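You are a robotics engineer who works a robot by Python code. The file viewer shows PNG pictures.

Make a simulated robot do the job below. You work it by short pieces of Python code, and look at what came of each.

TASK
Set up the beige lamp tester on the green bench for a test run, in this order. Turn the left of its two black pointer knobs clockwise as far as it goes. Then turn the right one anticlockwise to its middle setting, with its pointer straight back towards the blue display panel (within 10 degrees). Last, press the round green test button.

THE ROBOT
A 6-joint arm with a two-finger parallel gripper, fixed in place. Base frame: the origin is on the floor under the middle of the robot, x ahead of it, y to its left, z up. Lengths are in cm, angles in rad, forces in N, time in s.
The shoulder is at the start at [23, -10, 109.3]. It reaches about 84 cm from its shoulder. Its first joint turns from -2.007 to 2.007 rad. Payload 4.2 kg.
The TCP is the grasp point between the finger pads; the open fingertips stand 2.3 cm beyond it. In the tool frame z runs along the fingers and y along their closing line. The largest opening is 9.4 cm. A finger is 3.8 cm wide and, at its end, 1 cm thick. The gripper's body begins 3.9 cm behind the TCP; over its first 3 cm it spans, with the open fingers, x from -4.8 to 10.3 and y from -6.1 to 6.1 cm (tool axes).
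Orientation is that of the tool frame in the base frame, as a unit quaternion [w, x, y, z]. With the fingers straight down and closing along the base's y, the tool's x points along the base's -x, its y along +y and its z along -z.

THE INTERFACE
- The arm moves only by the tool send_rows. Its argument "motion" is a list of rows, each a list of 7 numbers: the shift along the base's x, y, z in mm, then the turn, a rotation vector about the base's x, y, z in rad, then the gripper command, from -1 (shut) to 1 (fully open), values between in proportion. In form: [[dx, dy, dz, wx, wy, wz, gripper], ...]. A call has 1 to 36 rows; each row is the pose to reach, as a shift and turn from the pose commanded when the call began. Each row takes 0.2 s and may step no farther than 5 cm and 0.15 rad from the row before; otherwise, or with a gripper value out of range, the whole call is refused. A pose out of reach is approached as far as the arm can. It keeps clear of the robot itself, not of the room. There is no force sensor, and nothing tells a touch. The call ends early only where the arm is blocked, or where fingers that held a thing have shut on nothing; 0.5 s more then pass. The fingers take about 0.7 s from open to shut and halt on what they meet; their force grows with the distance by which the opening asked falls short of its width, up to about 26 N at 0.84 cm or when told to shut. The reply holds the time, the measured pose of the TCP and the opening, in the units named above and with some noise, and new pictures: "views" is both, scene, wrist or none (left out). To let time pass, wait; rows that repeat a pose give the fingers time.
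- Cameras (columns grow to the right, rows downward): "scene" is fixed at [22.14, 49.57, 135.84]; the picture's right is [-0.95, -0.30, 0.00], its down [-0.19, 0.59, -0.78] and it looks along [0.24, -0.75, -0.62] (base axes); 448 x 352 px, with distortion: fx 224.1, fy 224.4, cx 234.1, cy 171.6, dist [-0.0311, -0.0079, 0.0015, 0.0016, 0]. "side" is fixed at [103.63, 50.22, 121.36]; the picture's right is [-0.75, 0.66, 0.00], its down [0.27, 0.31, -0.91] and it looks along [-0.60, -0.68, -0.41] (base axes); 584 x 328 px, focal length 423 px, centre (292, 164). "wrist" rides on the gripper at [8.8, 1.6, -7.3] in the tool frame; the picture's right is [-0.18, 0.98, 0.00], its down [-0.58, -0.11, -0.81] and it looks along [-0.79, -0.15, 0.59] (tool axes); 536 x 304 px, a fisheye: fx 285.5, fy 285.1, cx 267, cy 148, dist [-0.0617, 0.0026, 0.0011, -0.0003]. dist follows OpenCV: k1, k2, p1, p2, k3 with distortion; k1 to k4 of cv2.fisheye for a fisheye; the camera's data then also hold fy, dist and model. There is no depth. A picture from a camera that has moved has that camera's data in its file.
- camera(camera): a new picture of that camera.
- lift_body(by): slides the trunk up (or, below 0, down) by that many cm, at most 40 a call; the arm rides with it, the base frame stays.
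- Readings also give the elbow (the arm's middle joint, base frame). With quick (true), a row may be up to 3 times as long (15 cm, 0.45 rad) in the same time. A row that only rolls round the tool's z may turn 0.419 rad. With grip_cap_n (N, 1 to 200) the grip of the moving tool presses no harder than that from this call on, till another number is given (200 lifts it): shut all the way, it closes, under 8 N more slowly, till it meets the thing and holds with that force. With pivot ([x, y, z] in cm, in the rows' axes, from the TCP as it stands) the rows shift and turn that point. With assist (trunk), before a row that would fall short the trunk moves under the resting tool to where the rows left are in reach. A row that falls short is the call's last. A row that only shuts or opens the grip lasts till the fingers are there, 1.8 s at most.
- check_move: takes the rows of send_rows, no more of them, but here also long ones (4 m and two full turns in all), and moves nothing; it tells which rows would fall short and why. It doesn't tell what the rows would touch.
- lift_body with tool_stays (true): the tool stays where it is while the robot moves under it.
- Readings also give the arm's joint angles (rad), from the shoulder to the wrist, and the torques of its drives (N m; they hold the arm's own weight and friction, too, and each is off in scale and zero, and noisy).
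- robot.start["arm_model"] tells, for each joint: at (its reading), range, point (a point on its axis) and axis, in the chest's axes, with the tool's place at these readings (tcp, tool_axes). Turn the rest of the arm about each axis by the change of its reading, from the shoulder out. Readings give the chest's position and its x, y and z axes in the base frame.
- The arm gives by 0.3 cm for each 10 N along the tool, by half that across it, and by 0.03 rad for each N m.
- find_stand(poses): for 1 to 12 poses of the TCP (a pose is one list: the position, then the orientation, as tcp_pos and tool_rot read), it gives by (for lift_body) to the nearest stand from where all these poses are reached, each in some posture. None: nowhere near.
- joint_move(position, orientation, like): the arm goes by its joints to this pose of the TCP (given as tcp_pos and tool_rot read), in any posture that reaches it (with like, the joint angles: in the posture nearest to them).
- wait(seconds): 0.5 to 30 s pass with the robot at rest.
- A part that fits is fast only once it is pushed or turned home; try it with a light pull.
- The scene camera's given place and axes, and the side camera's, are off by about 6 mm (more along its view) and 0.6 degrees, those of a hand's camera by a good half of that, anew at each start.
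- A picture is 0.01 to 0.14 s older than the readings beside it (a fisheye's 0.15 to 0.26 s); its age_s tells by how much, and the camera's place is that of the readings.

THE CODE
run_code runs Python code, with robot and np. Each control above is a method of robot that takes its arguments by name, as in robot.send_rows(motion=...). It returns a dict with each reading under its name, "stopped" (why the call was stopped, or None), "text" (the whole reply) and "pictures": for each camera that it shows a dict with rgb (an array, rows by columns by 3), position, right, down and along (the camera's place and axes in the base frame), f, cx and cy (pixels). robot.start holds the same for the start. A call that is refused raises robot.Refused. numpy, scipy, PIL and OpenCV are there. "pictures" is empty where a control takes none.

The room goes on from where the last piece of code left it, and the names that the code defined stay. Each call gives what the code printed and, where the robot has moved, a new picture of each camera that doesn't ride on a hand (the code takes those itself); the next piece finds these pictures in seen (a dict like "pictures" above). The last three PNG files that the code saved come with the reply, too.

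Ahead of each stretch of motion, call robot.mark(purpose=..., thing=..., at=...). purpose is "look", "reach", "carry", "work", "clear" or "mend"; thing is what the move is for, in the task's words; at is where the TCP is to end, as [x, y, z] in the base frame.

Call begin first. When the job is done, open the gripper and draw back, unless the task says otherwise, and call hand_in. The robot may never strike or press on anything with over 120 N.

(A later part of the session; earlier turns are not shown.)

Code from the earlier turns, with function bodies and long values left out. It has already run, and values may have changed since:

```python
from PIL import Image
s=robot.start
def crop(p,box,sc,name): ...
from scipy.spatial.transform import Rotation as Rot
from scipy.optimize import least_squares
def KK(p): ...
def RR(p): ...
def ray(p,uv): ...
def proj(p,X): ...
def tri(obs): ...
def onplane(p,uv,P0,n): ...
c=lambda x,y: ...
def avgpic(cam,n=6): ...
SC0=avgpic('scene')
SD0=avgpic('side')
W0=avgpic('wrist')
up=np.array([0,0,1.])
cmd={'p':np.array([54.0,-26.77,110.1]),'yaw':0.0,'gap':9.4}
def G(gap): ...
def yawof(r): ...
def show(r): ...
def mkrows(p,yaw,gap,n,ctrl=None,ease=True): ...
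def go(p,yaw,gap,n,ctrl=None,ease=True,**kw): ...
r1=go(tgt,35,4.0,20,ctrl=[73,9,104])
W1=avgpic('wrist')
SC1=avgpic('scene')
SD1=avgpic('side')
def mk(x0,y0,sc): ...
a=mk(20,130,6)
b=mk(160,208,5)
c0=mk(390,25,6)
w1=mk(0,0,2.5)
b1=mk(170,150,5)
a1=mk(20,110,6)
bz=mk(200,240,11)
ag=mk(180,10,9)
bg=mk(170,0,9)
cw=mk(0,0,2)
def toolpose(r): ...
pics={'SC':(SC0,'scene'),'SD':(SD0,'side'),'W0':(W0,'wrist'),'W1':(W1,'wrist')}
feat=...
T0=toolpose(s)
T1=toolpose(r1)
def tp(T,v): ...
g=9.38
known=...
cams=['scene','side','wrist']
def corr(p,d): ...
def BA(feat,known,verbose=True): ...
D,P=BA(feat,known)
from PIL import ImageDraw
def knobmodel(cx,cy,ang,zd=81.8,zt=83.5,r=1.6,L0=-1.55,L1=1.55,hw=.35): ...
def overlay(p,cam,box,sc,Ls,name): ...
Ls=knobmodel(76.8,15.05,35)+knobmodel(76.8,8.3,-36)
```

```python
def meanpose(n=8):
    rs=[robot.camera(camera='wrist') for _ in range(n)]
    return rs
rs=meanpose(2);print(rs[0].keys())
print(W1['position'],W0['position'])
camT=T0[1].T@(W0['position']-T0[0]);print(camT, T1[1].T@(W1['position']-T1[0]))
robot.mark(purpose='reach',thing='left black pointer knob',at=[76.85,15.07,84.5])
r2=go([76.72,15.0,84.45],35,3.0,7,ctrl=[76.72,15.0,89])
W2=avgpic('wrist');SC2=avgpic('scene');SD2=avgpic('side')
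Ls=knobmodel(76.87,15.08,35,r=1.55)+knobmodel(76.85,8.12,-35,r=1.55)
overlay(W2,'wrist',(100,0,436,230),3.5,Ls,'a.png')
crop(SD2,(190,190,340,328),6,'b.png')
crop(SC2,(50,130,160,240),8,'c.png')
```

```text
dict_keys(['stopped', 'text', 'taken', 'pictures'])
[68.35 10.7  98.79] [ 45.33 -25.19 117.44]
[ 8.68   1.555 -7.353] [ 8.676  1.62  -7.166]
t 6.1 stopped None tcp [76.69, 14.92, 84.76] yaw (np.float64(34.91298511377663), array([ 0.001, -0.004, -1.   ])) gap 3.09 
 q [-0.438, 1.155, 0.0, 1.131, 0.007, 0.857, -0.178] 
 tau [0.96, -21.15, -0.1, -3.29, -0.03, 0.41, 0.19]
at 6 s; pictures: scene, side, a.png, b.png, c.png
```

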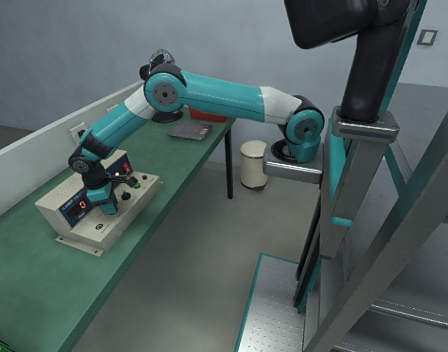

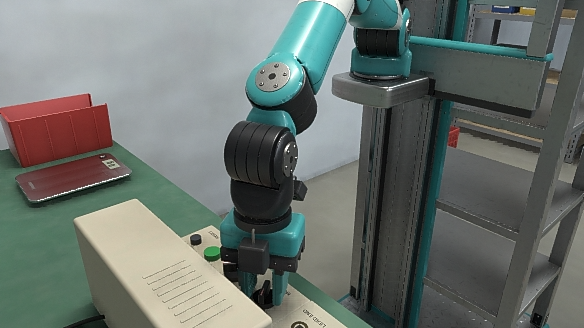

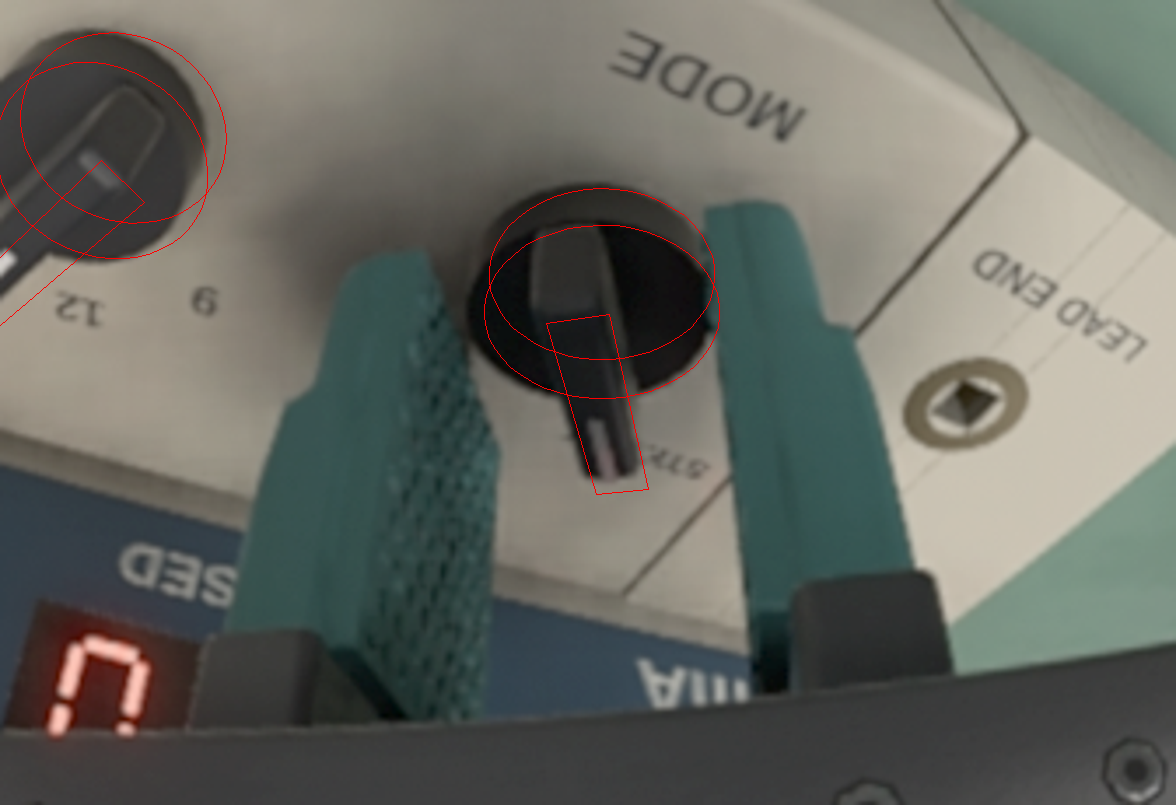

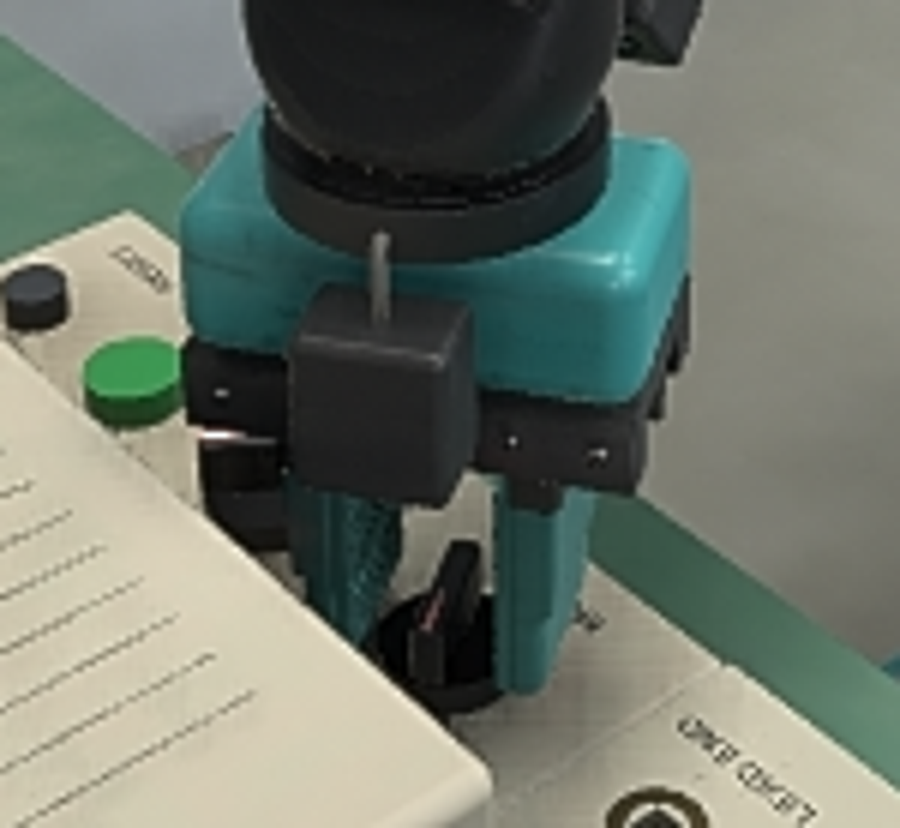

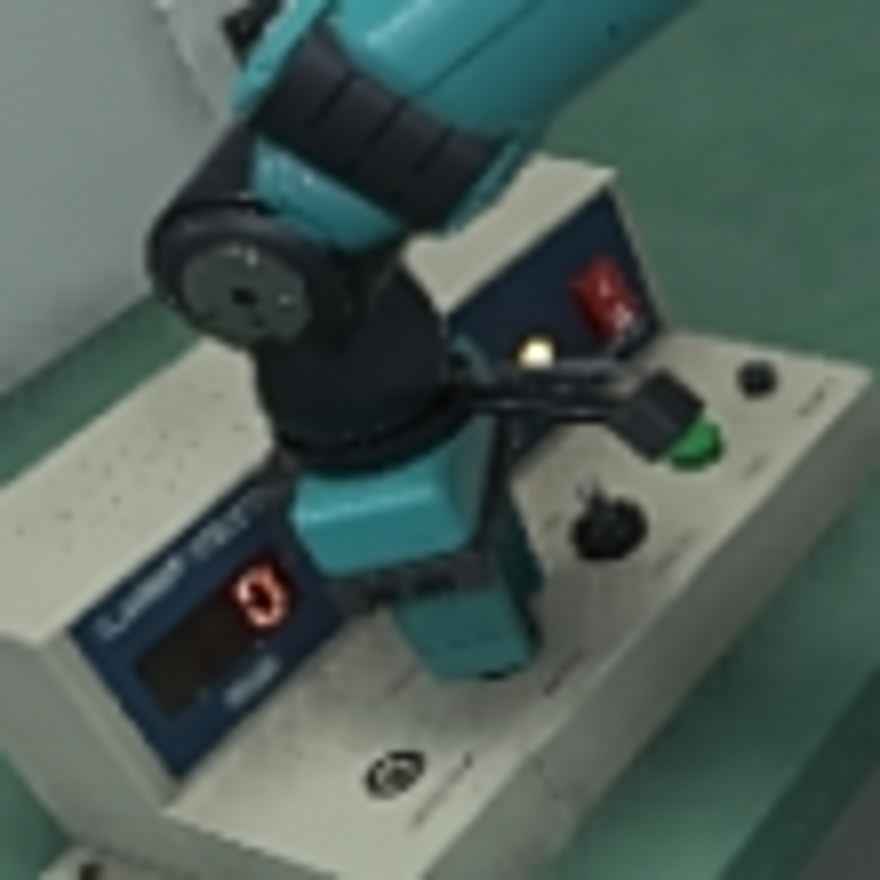

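```python
w2=mk(100,0,3.5);b2=mk(190,190,6);a2=mk(50,130,8)
pics['W2']=(W2,'wrist')
feat['sock']['W2']=w2(966,403);feat['seamF']['W2']=w2(1025,134);feat['seamB']['W2']=w2(624,594)
feat['tipL']['W2']=w2(609,479);feat['inL']['W2']=w2(596,420)
feat['six']={'W1':mk(135,0,7)(435,214),'W2':w2(204,301)}
feat['twelve']={'W1':mk(135,0,7)(232,233),'W2':w2(80,310)}
T2=toolpose(r2);g=3.09
known+=[(SD2,'side',tp(T2,[-1.9,g/2+.5,2.3]),b2(520,694),.7),(SC2,'scene',tp(T2,[-1.9,g/2+1,2.3]),a2(440,680),.7),(SC2,'scene',tp(T2,[1.9,g/2+1,2.3]),a2(530,660),.7)]
D,P=BA(feat,[k for k in known if k[1]!='wrist'])
print(T2[1].T@(W2['position']-T2[0]))
print(r2['text'])
```

```text
{'scene': array([-0.06 , -0.149, -0.706, -0.005,  0.009, -0.012]), 'side': array([ 0.059,  0.176,  0.22 ,  0.   , -0.008,  0.001]), 'wrist': array([-0.052, -0.199,  0.244, -0.004,  0.006,  0.005])}
green [76.718  1.837 81.915]
reset [76.722 -3.23  81.9  ]
sock [76.448 21.443 81.015]
FR [72.064 -6.03  80.895]
FL [71.937 25.925 81.037]
seamF [71.951 18.867 80.89 ]
seamB [83.711 18.742 81.201]
ON [83.941  2.388 85.702]
OK [83.978  5.716 85.614]
zeroL [83.821 18.628 85.811]
tipL [78.086 15.78  83.376]
tipR [78.052  7.156 83.448]
inL [77.095 15.082 83.434]
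inR [77.178  7.826 83.515]
topFR [84.203 -5.823 90.548]
topFL [84.137 25.581 90.281]
six [79.294  9.757 81.178]
twelve [80.084  7.787 81.286]
[-0.1 -0.3 -0.8 -0.6  1.1 -1.6  0.1  0.4  0.2  0.  -1.1  0.1 -0.2 -0.8
  0.5 -0.9  1.4  1.1  0.  -0.1  0.   0.  -0.   0.1  0.2 -0.5  0.1  0.2
  0.1  0.1  0.5  0.1  0.3  0.2  0.1  0.1 -0.7 -0.3  0.3  0.4  0.4  0.1
  0.   0.   0.1  0.3  0.1 -0.   0.5 -0.5 -0.2  0.2  0.7 -0.1  0.3 -0.
 -0.4  0.1  0.3 -0.3 -1.9  0.1  0.8 -0.  -0.5 -0.3  0.  -0.2 -0.  -0.1
 -0.5 -0.2  0.1  0.2 -0.  -0.2 -0.1  0.2  0.9 -0.1 -0.3 -0.  -0.6 -0.3
  0.1 -0.1 -1.5  0.3  2.2 -0.3  1.   0.4 -0.5  1.4 -0.4  0.  -0.1  0.2
 -2.9 -0.9  1.   0.5 -1.3 -0.5  0.6 -0.3 -0.  -0.2  0.   0.1 -0.  -0.6
  0.2  0.1 -0.3 -0.  -3.8 -0.9  1.1  0.5 -3.1 -1.2  1.2  0.6  0.1  0.7
 -0.7  0.3  0.9 -0.6 -0.7  0.2 -0.2 -0.1 -0.3 -0.1  0.   0.4 -0.1 -0.
  0.7 -0.3  0.   0.3  0.3  0.3 -0.2  0.  -0.6 -1.7 -0.5  0.8  1.2  0.5]
[ 8.696  1.572 -7.286]
time: 6.1
tcp_pos: [76.69, 14.92, 84.76]
tool_rot: [0.0, -0.3, 0.954, -0.002]
finger_gap: 3.09
joint angles: [-0.438, 1.155, 0.0, 1.131, 0.007, 0.857, -0.178]
joint torques: [0.96, -21.15, -0.1, -3.29, -0.03, 0.41, 0.19]
elbow: [53.39, 3.93, 120.35]
joints allow a turn about the tool's z of: [3.142, -2.793]
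trunk travel left (down, up): [-68.8, 30.2]
chest position: [22.91, 0.02, 109.29]
chest axes: [[1.0, 0.0, 0.0001], [0.0, 1.0, 0.0001], [-0.0001, -0.0001, 1.0]]
at 6 s; pictures: none, as the robot has not moved
```

```python
q=corr(W1,D['wrist'])
for nm,uv in(('FLASH',w1(587,120)),('STEADY',w1(718,168))):
    X=onplane(q,uv,np.array([0,0,81.0]),up);print(nm,X,np.degrees(np.arctan2(X[1]-15.0,X[0]-76.85)))
robot.mark(purpose='reach',thing='left black pointer knob',at=[76.8,15.0,84.6])
rows=[[1.0,0.6,-1.0,0,0,0,-1]]
r3=robot.send_rows(motion=rows+rows,grip_cap_n=15);cmd['p']=cmd['p']+[.1,.06,-.1];cmd['gap']=0;show(r3)
W3=avgpic('wrist');SD3=avgpic('side')
overlay(W3,'wrist',(100,0,436,230),3.5,[],'a.png')
crop(SD3,(190,190,340,328),6,'b.png')
```

```text
FLASH [79.866 13.039 81.   ] -33.038585522855
STEADY [79.91  17.307 81.   ] 37.01185805594428
t 6.7 stopped None tcp [76.79, 15.01, 84.74] yaw (np.float64(35.02210499838714), array([-0.001, -0.004, -1.   ])) gap 3.16 
 q [-0.436, 1.159, 0.0, 1.124, 0.005, 0.86, -0.178] 
 tau [1.17, -21.85, -0.14, -4.48, 0.07, -0.32, 0.18]
at 7 s; pictures: scene, side, a.png, b.png
```

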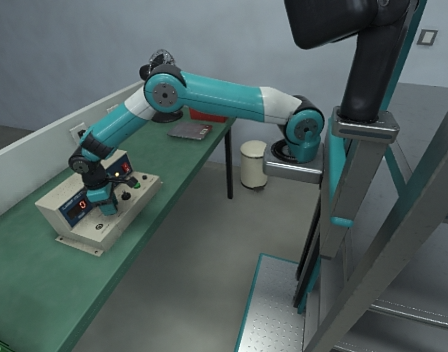

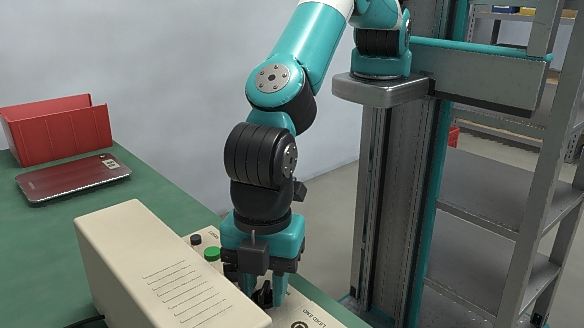

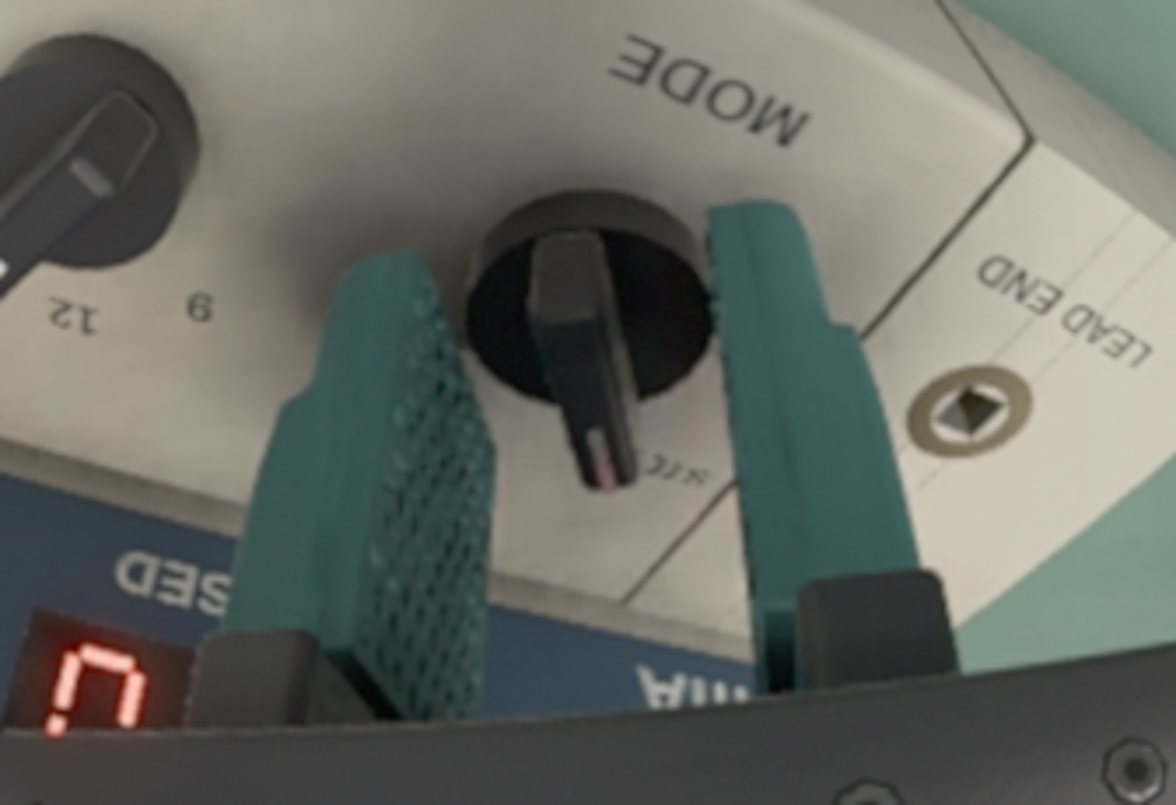

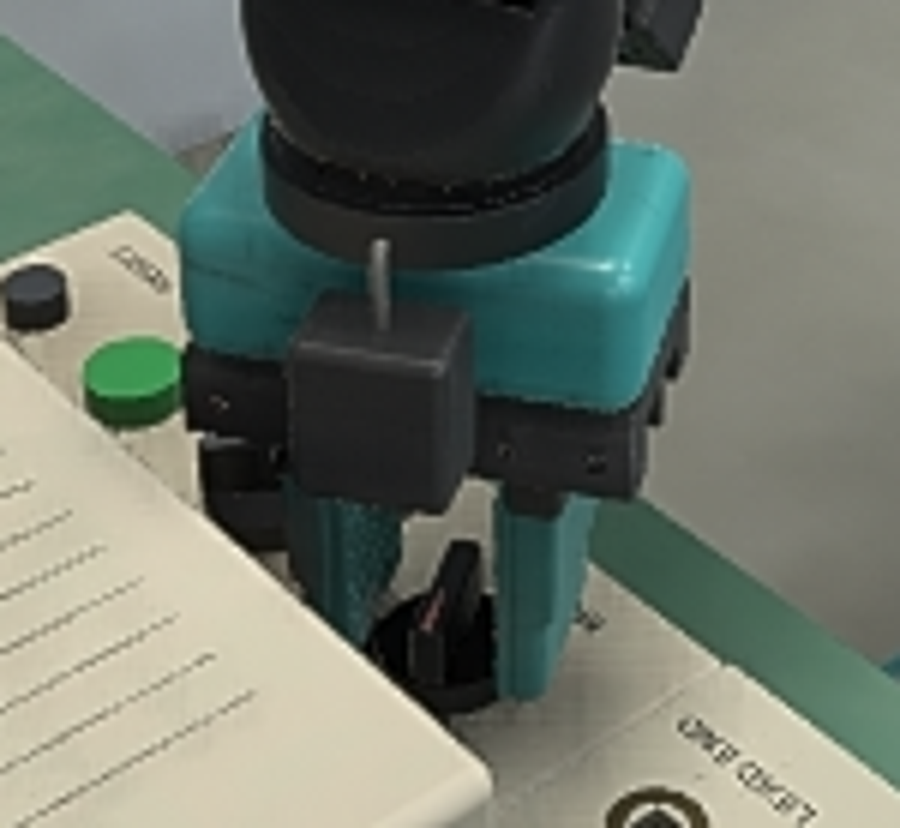

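```python
print(r3['text'])
r4=robot.wait(seconds=1.0);show(r4)
W3=avgpic('wrist');SD3=avgpic('side')
overlay(W3,'wrist',(100,0,436,230),3.5,[],'a.png')
crop(SD3,(190,190,340,328),6,'b.png')
```

```text
time: 6.7
tcp_pos: [76.79, 15.01, 84.74]
tool_rot: [-0.001, -0.301, 0.954, -0.002]
finger_gap: 3.16
joint angles: [-0.436, 1.159, 0.0, 1.124, 0.005, 0.86, -0.178]
joint torques: [1.17, -21.85, -0.14, -4.48, 0.07, -0.32, 0.18]
elbow: [53.44, 4.16, 119.51]
joints allow a turn about the tool's z of: [3.142, -2.793]
trunk travel left (down, up): [-68.8, 30.2]
chest position: [22.89, 0.02, 109.28]
chest axes: [[1.0, 0.0, 0.0002], [0.0, 1.0, 0.0001], [-0.0002, -0.0001, 1.0]]
t 7.7 stopped None tcp [76.79, 15.01, 84.74] yaw (np.float64(35.02210499838714), array([-0.001, -0.004, -1.   ])) gap 3.16 
 q [-0.436, 1.159, 0.0, 1.126, 0.005, 0.86, -0.178] 
 tau [1.05, -22.07, 0.15, -4.6, 0.12, -0.33, 0.2]
at 8 s; pictures: scene, side, a.png, b.png
```

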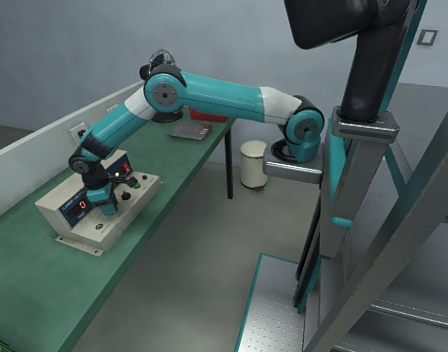

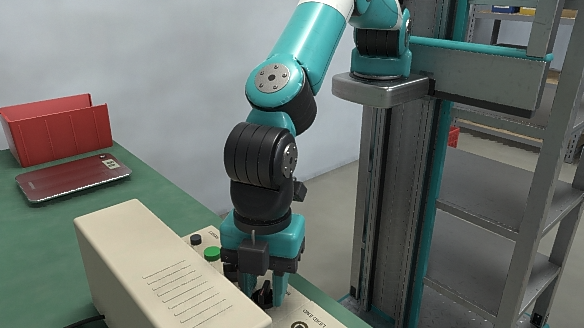

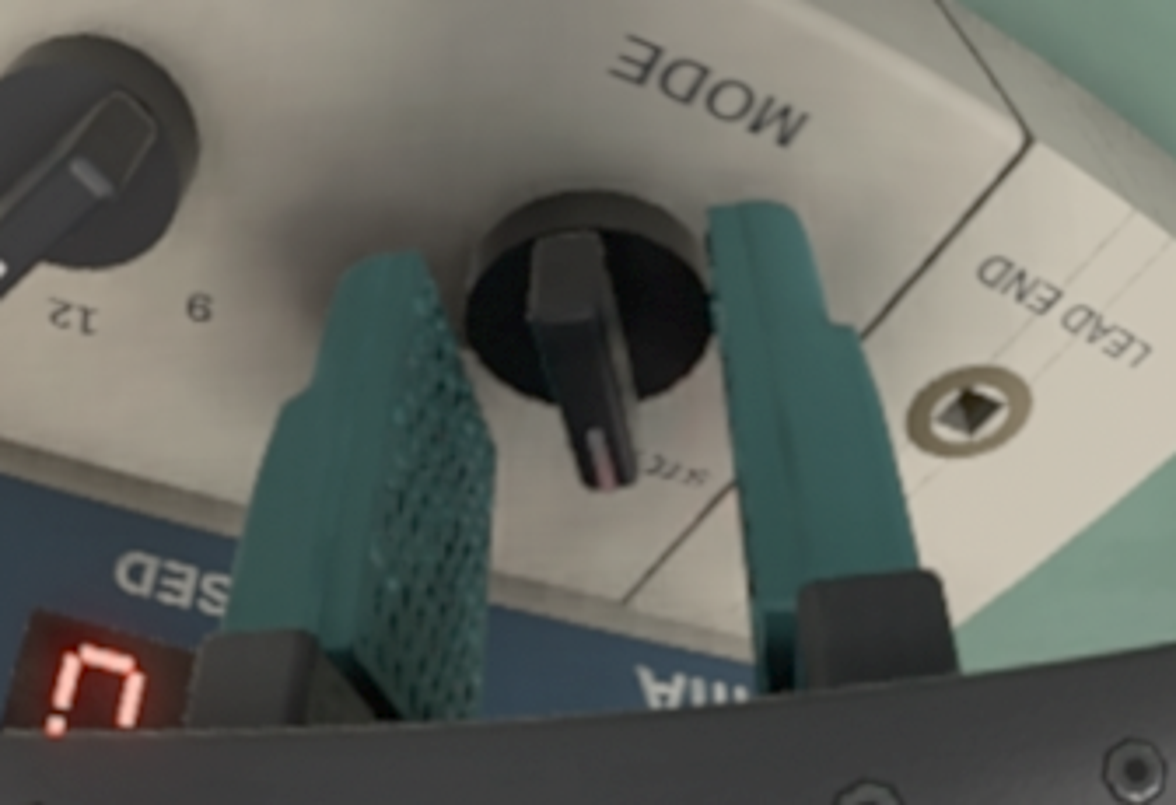

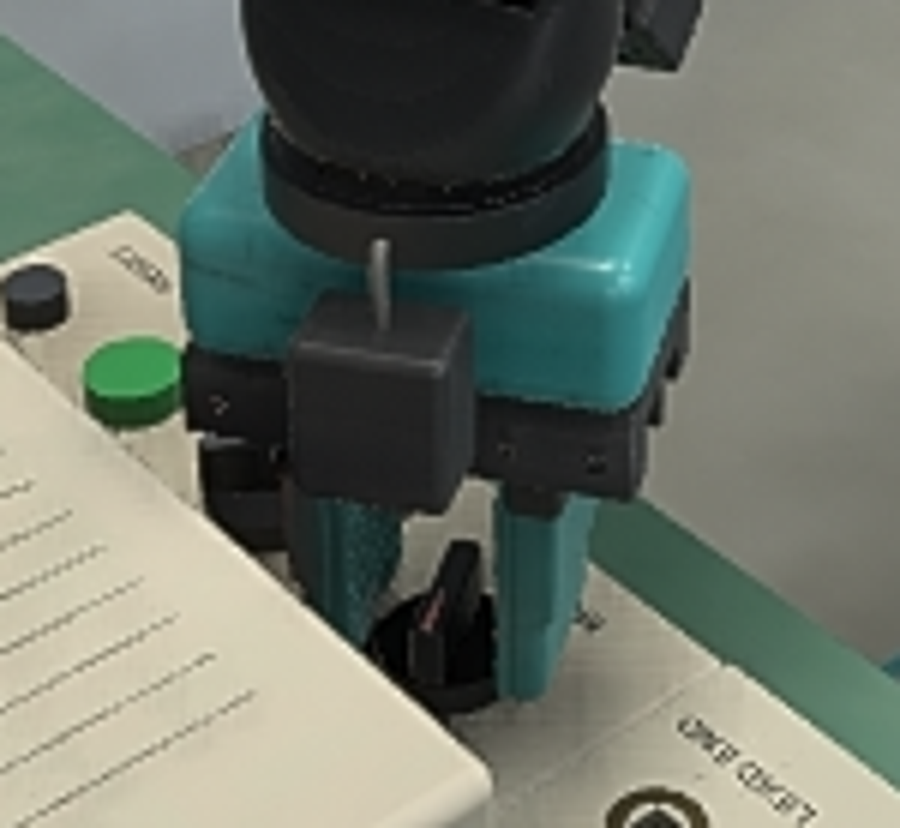

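```python
robot.mark(purpose='mend',thing='left black pointer knob',at=[76.8,15.0,85.15])
rows=[[0,0,3.5,0,0,0,G(3.7)],[0,0,7.5,0,0,0,G(3.7)]]
r5=robot.send_rows(motion=rows);cmd['p']=cmd['p']+[0,0,.75];show(r5)
robot.mark(purpose='reach',thing='left black pointer knob',at=[76.8,15.0,85.15])
r6=robot.send_rows(motion=[[0,0,0,0,0,0,-1]]);cmd['gap']=0;show(r6)
W3=avgpic('wrist');SD3=avgpic('side')
overlay(W3,'wrist',(100,0,436,230),3.5,[],'a.png')
crop(SD3,(190,190,340,328),6,'b.png')
```

```text
t 8.5 stopped None tcp [76.88, 15.03, 85.26] yaw (np.float64(35.02210499838714), array([-0.001, -0.004, -1.   ])) gap 3.73 
 q [-0.436, 1.152, 0.0, 1.124, 0.005, 0.867, -0.178] 
 tau [0.79, -24.76, 0.04, -5.59, 0.09, 0.39, 0.16]
t 9.6 stopped None tcp [76.86, 15.05, 85.25] yaw (np.float64(35.02201602152679), array([-0.003, -0.005, -1.   ])) gap 2.81 
 q [-0.436, 1.152, 0.0, 1.124, 0.003, 0.869, -0.176] 
 tau [1.27, -25.33, -0.07, -5.29, 0.12, 0.21, 0.13]
at 10 s; pictures: scene, side, a.png, b.png
```

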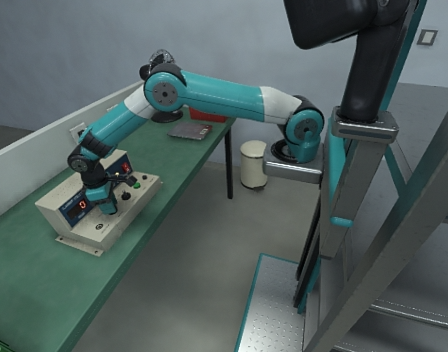

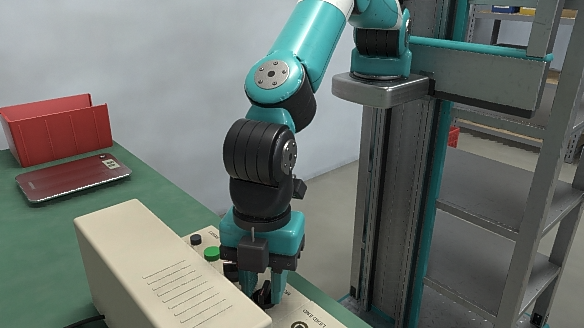

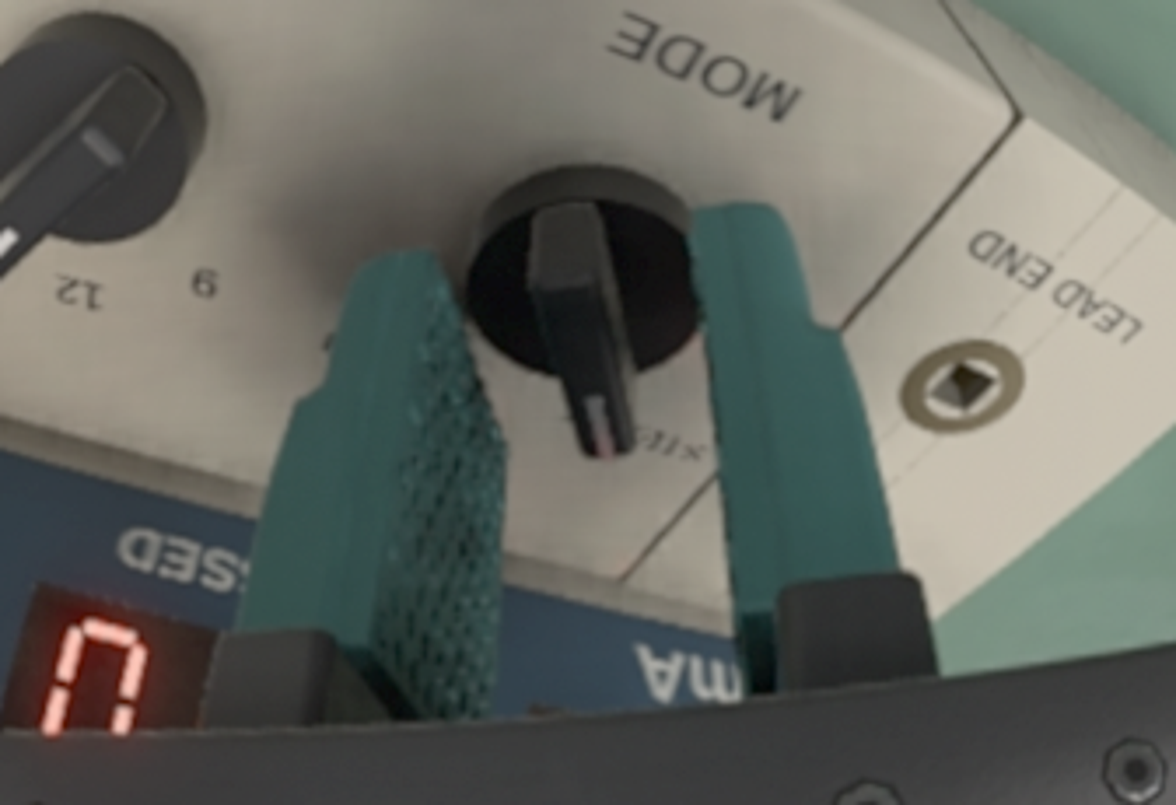

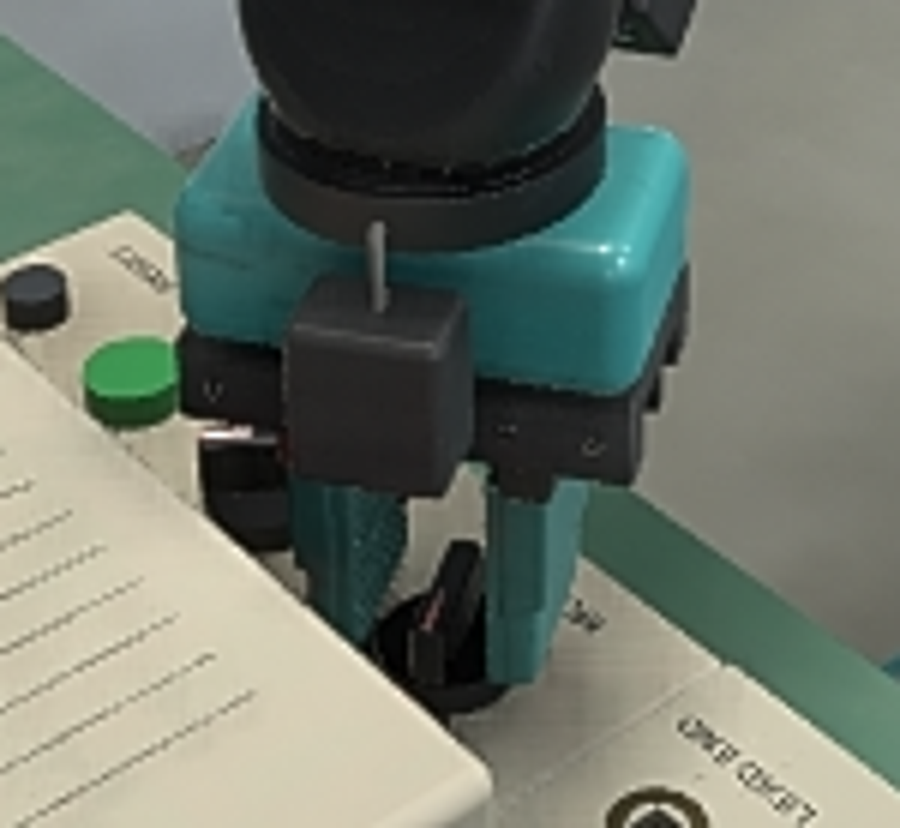

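```python
T6=toolpose(r6)
def totool(p,T):
    q=dict(p);q['position']=T[1].T@(p['position']-T[0])
    for k in('right','down','along'): q[k]=T[1].T@p[k]
    return q
for nm,Wc in(('nominal',totool(W3,T6)),('corr',totool(corr(W3,D['wrist']),T6))):
    ob=[(-1,9.38,cw(305,173)),(1,9.38,cw(760,106)),(-1,4.12,w1(521,186)),(1,4.12,w1(786,145)),(-1,2.81,w2(432,250)),(1,2.81,w2(692,209))]
    f=lambda x:np.concatenate([proj(Wc,[x[0],sg*(g/2+x[2])+x[3],x[1]])[0]-uv for sg,g,uv in ob])
    so=least_squares(f,[1.9,2.3,0,0]);print(nm,Wc['position'],so.x,so.fun)
    ob=[(-1,9.38,cw(368,273)),(1,9.38,cw(746,222)),(-1,4.12,w1(580,320)),(-1,2.81,w2(506,448))]
    so=least_squares(f,[-1.9,2.3,0,0]);print(so.x,so.fun)
W3=avgpic('wrist',12);SD3=avgpic('side',12);SC3=avgpic('scene',12)
def fingers(T,g):
    L=[]
    for sg in(-1,1):
        L.append(np.array([tp(T,[x,sg*y,2.3]) for x,y in((-1.9,g/2),(1.9,g/2),(1.9,g/2+1),(-1.9,g/2+1),(-1.9,g/2))]))
    return L
Ls=knobmodel(76.82,14.95,35,r=1.55)+fingers(T6,2.81)
overlay(W3,'wrist',(190,30,346,160),7,Ls,'a.png');overlay(SD3,'side',(230,260,300,320),14,Ls,'b.png');overlay(SC3,'scene',(90,190,135,225),22,Ls,'c.png')
```

```text
nominal [ 8.665  1.694 -7.061] [2.19  1.762 0.053 0.181] [ 0.096 -0.104 -0.003 -0.16  -0.331 -0.171  0.167  0.095  0.178 -0.074
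 -0.113  0.387]
[-1.488  1.947  0.104  0.169] [-0.115 -1.3    0.141  1.456 -0.222  0.686  0.125 -0.927]
corr [ 8.597  1.629 -6.756] [2.176 2.089 0.054 0.04 ] [ 0.238 -0.389  0.179  0.078 -0.412 -0.281  0.115  0.207  0.058 -0.144
 -0.195  0.467]
[-1.47   2.263  0.09   0.019] [-0.146 -1.571  0.173  1.855 -0.243  0.586  0.125 -0.983]
at 10 s; pictures: a.png, b.png, c.png
```

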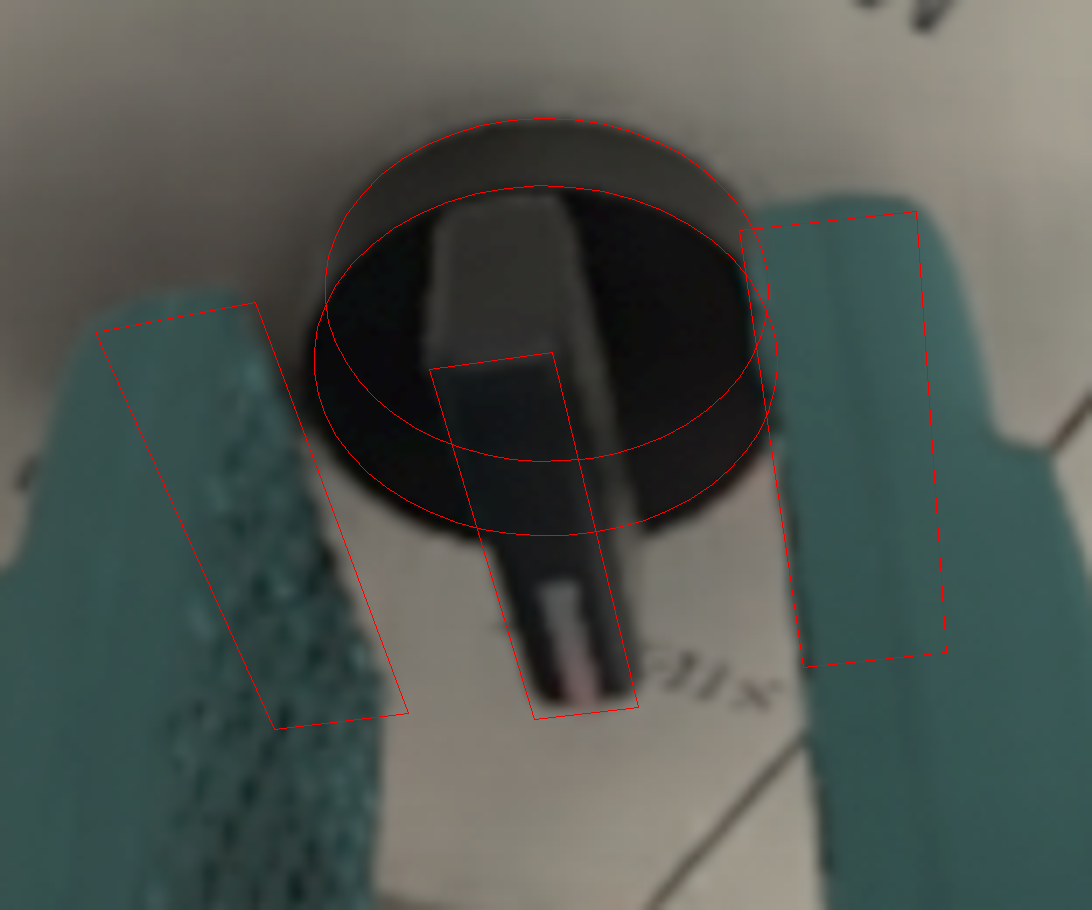

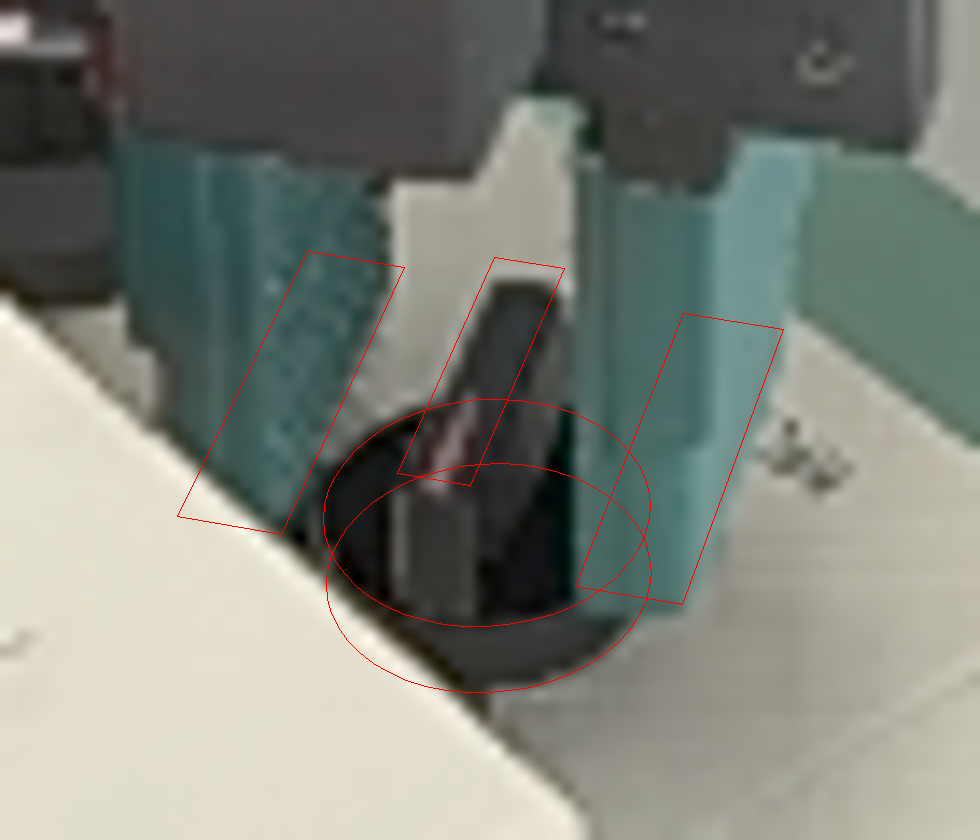

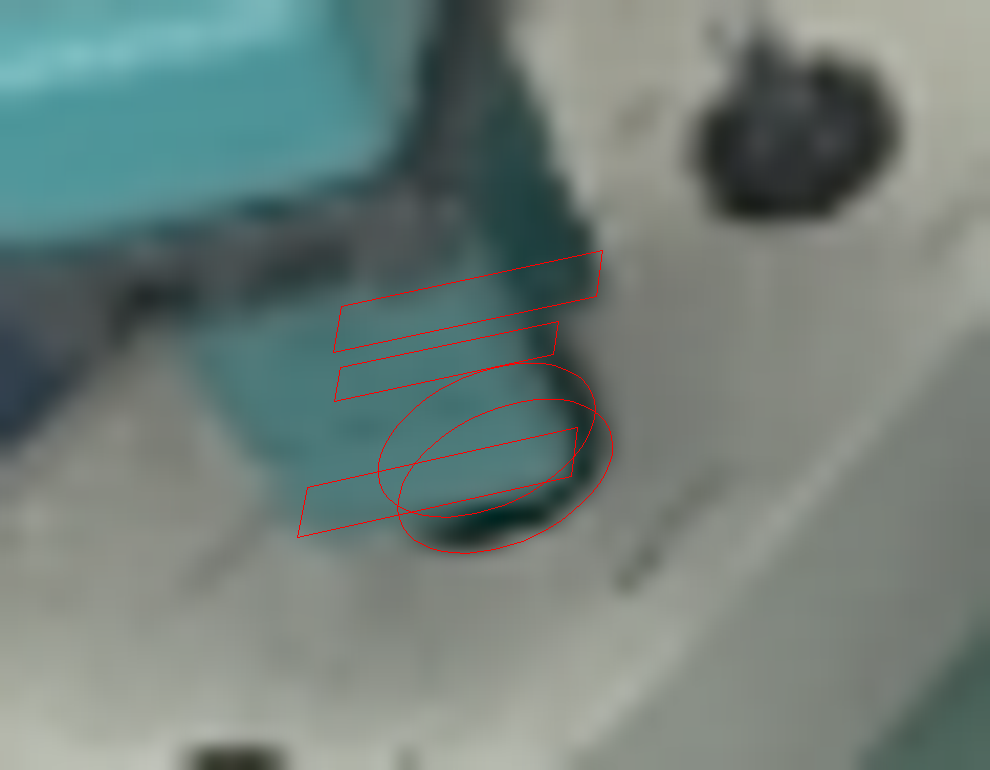

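```python
robot.mark(purpose='work',thing='left black pointer knob',at=[76.85,15.03,85.25])
r7=go(cmd['p'],10,0,4,ease=False)
W4=avgpic('wrist');SD4=avgpic('side')
overlay(W4,'wrist',(100,0,436,230),3.5,knobmodel(76.82,14.95,10,r=1.55)[2:],'a.png')
crop(SD4,(190,190,340,328),6,'b.png')
```

```text
t 10.8 stopped None tcp [76.88, 15.02, 85.25] yaw (np.float64(9.983710719530398), array([-0.004, -0.004, -1.   ])) gap 2.81 
 q [-0.435, 1.152, 0.0, 1.122, 0.002, 0.871, 0.262] 
 tau [1.23, -24.07, -0.14, -5.11, 0.0, 0.12, 0.13]
at 11 s; pictures: scene, side, a.png, b.png
```

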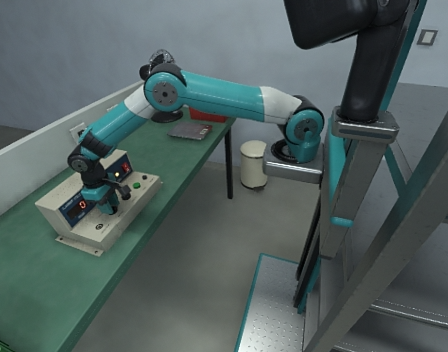

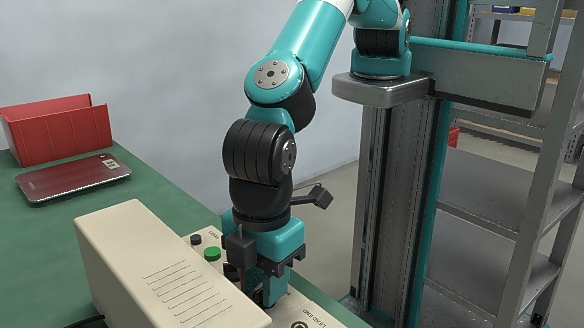

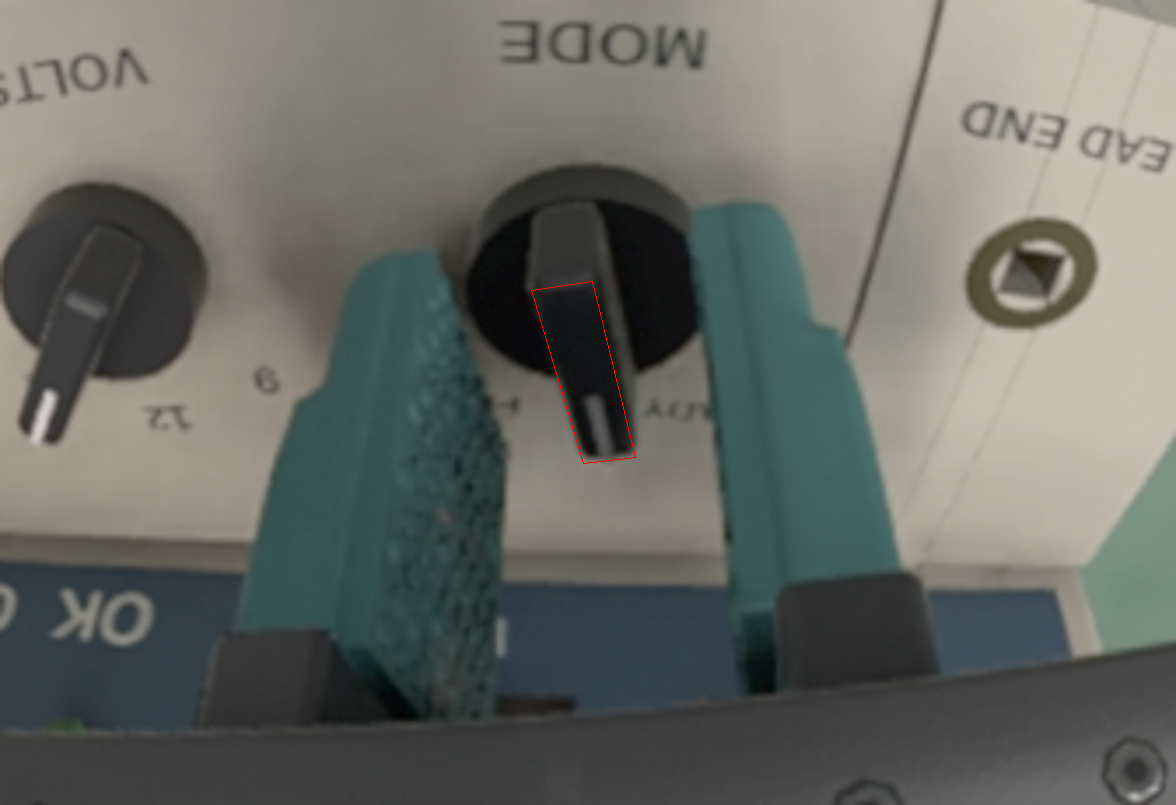

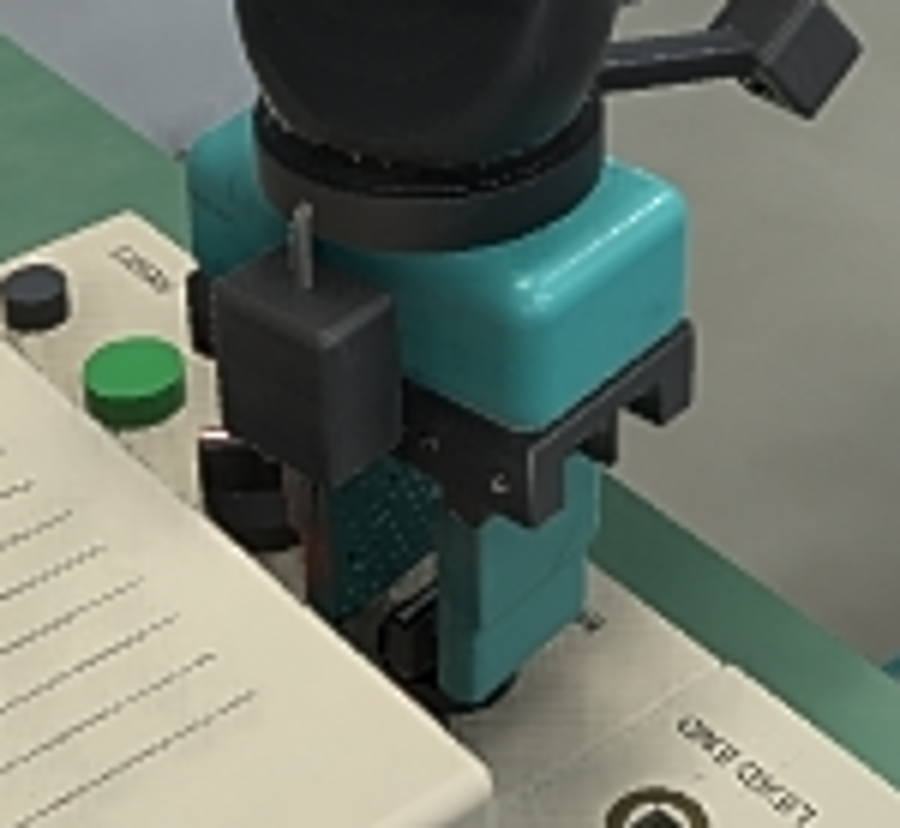

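```python
rows=[[0,0,0,0,0,float(np.radians(d)),-1] for d in(-8,-16,-24,-32,-39,-44,-48,-51)]
r8=robot.send_rows(motion=rows);cmd['yaw']=-41;show(r8)
W5=avgpic('wrist');SD5=avgpic('side')
overlay(W5,'wrist',(100,0,436,230),3.5,knobmodel(76.82,14.95,-41,r=1.55)[2:],'a.png')
crop(SD5,(190,190,340,328),6,'b.png')
im=np.hstack([w_['rgb'][40:145,225:310] for w_ in(W4,W5)]);Image.fromarray((255*(im/255.)**.55).astype(np.uint8)).resize((1190,735),Image.BICUBIC).save('c.png')
```

```text
t 12.9 stopped None tcp [76.79, 14.91, 85.32] yaw (np.float64(-41.32626182868453), array([ 0.002, -0.005, -1.   ])) gap 2.6 
 q [-0.436, 1.147, 0.0, 1.129, 0.005, 0.867, 1.152] 
 tau [-0.58, -23.53, -0.05, -5.55, -0.5, 0.07, 0.24]
at 13 s; pictures: scene, side, a.png, b.png, c.png
```

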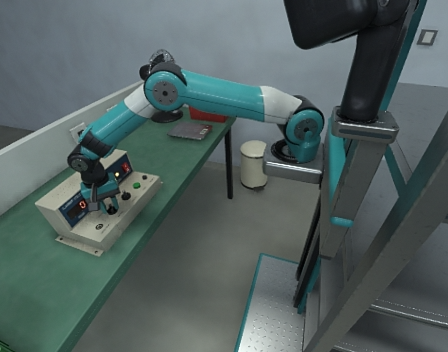

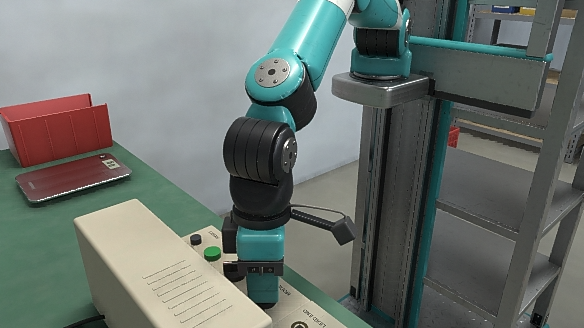

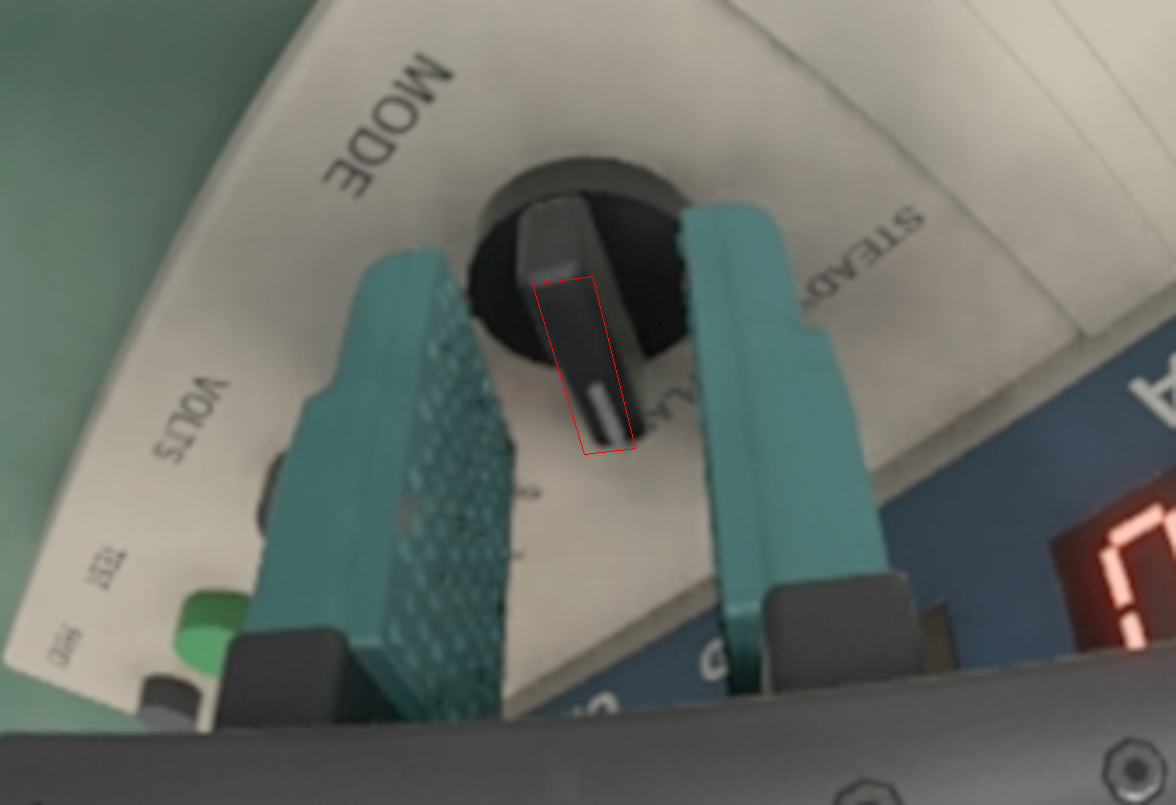

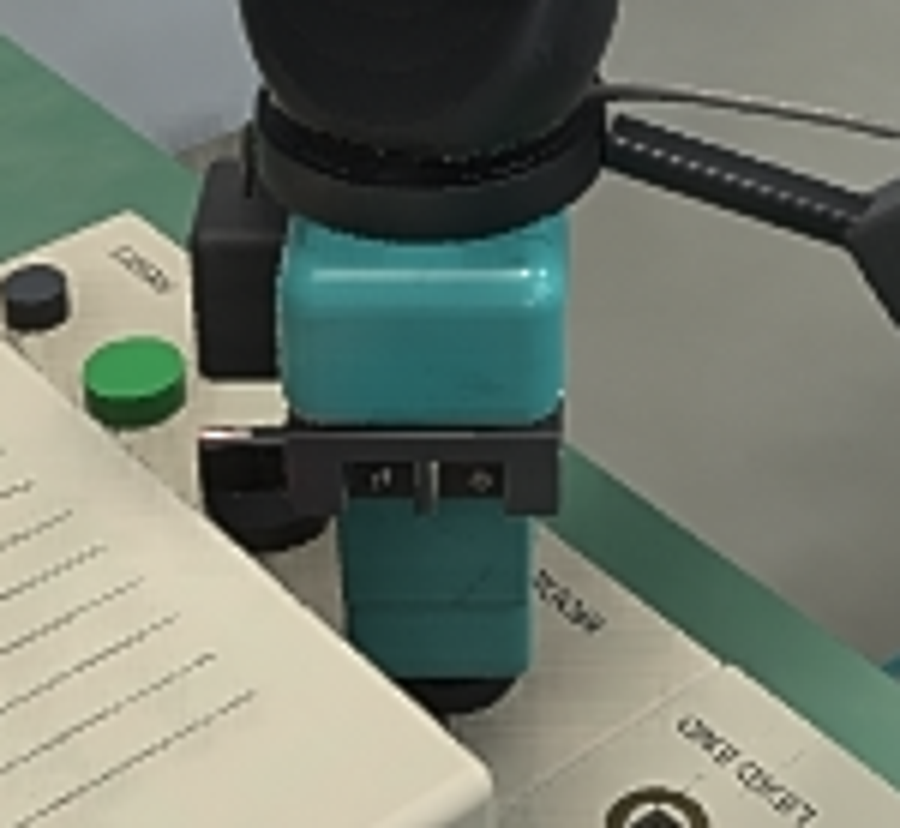

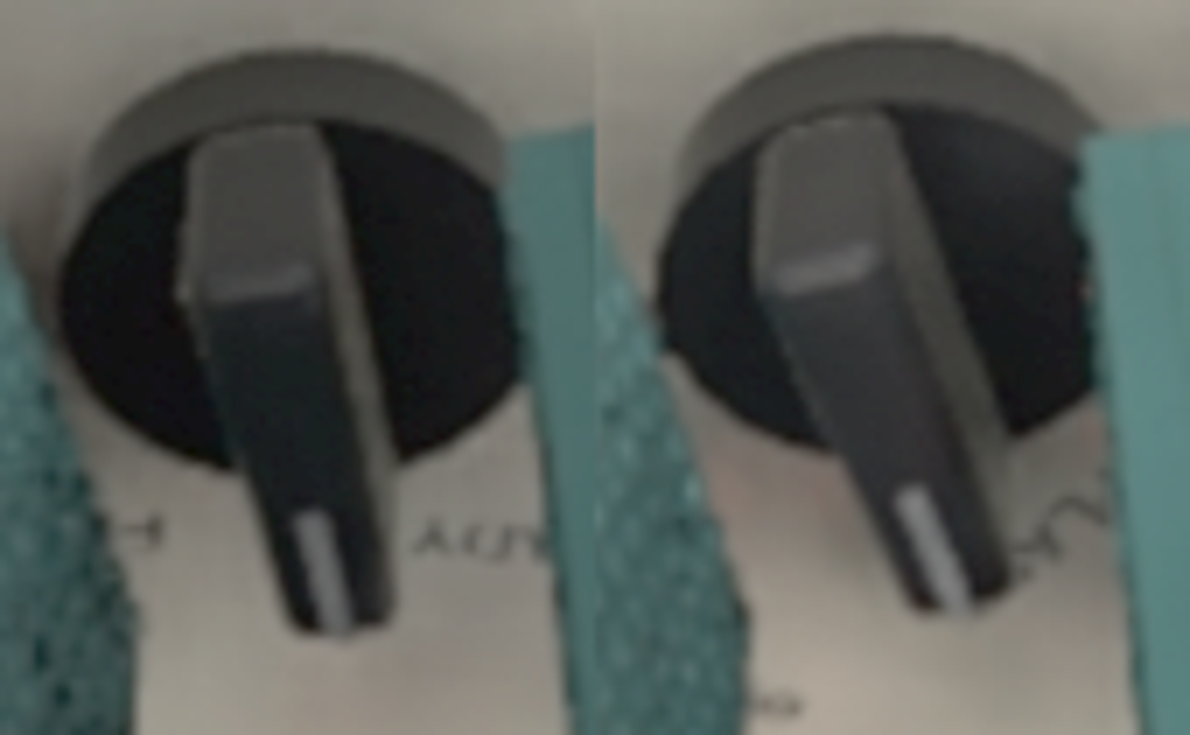

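```python
cz=mk(225,40,7)
def ang(pic,cam,t,h,z=83.48):
    q=corr(pic,D[cam]);T=onplane(q,t,np.array([0,0,z]),up);H=onplane(q,h,np.array([0,0,z]),up)
    print((T+H)/2,np.linalg.norm(H-T).round(2),np.degrees(np.arctan2(*(H-T)[[1,0]])).round(1))
ang(W4,'wrist',cz(258,288),cz(333,630))
ang(W5,'wrist',cz(826-595,272),cz(958-595,610))
ang(W4,'wrist',w2(86,307),w2(37,442))
Ls=knobmodel(76.80,14.93,10,r=1.57)+knobmodel(76.80,8.0,-35,r=1.57)
overlay(W4,'wrist',(90,30,330,150),5,Ls,'a.png')
```

```text
[76.766 14.934 83.48 ] 3.0 7.9
[76.768 15.023 83.48 ] 3.08 -36.5
[76.49   7.699 83.48 ] 3.2 -38.2
at 13 s; pictures: a.png
```

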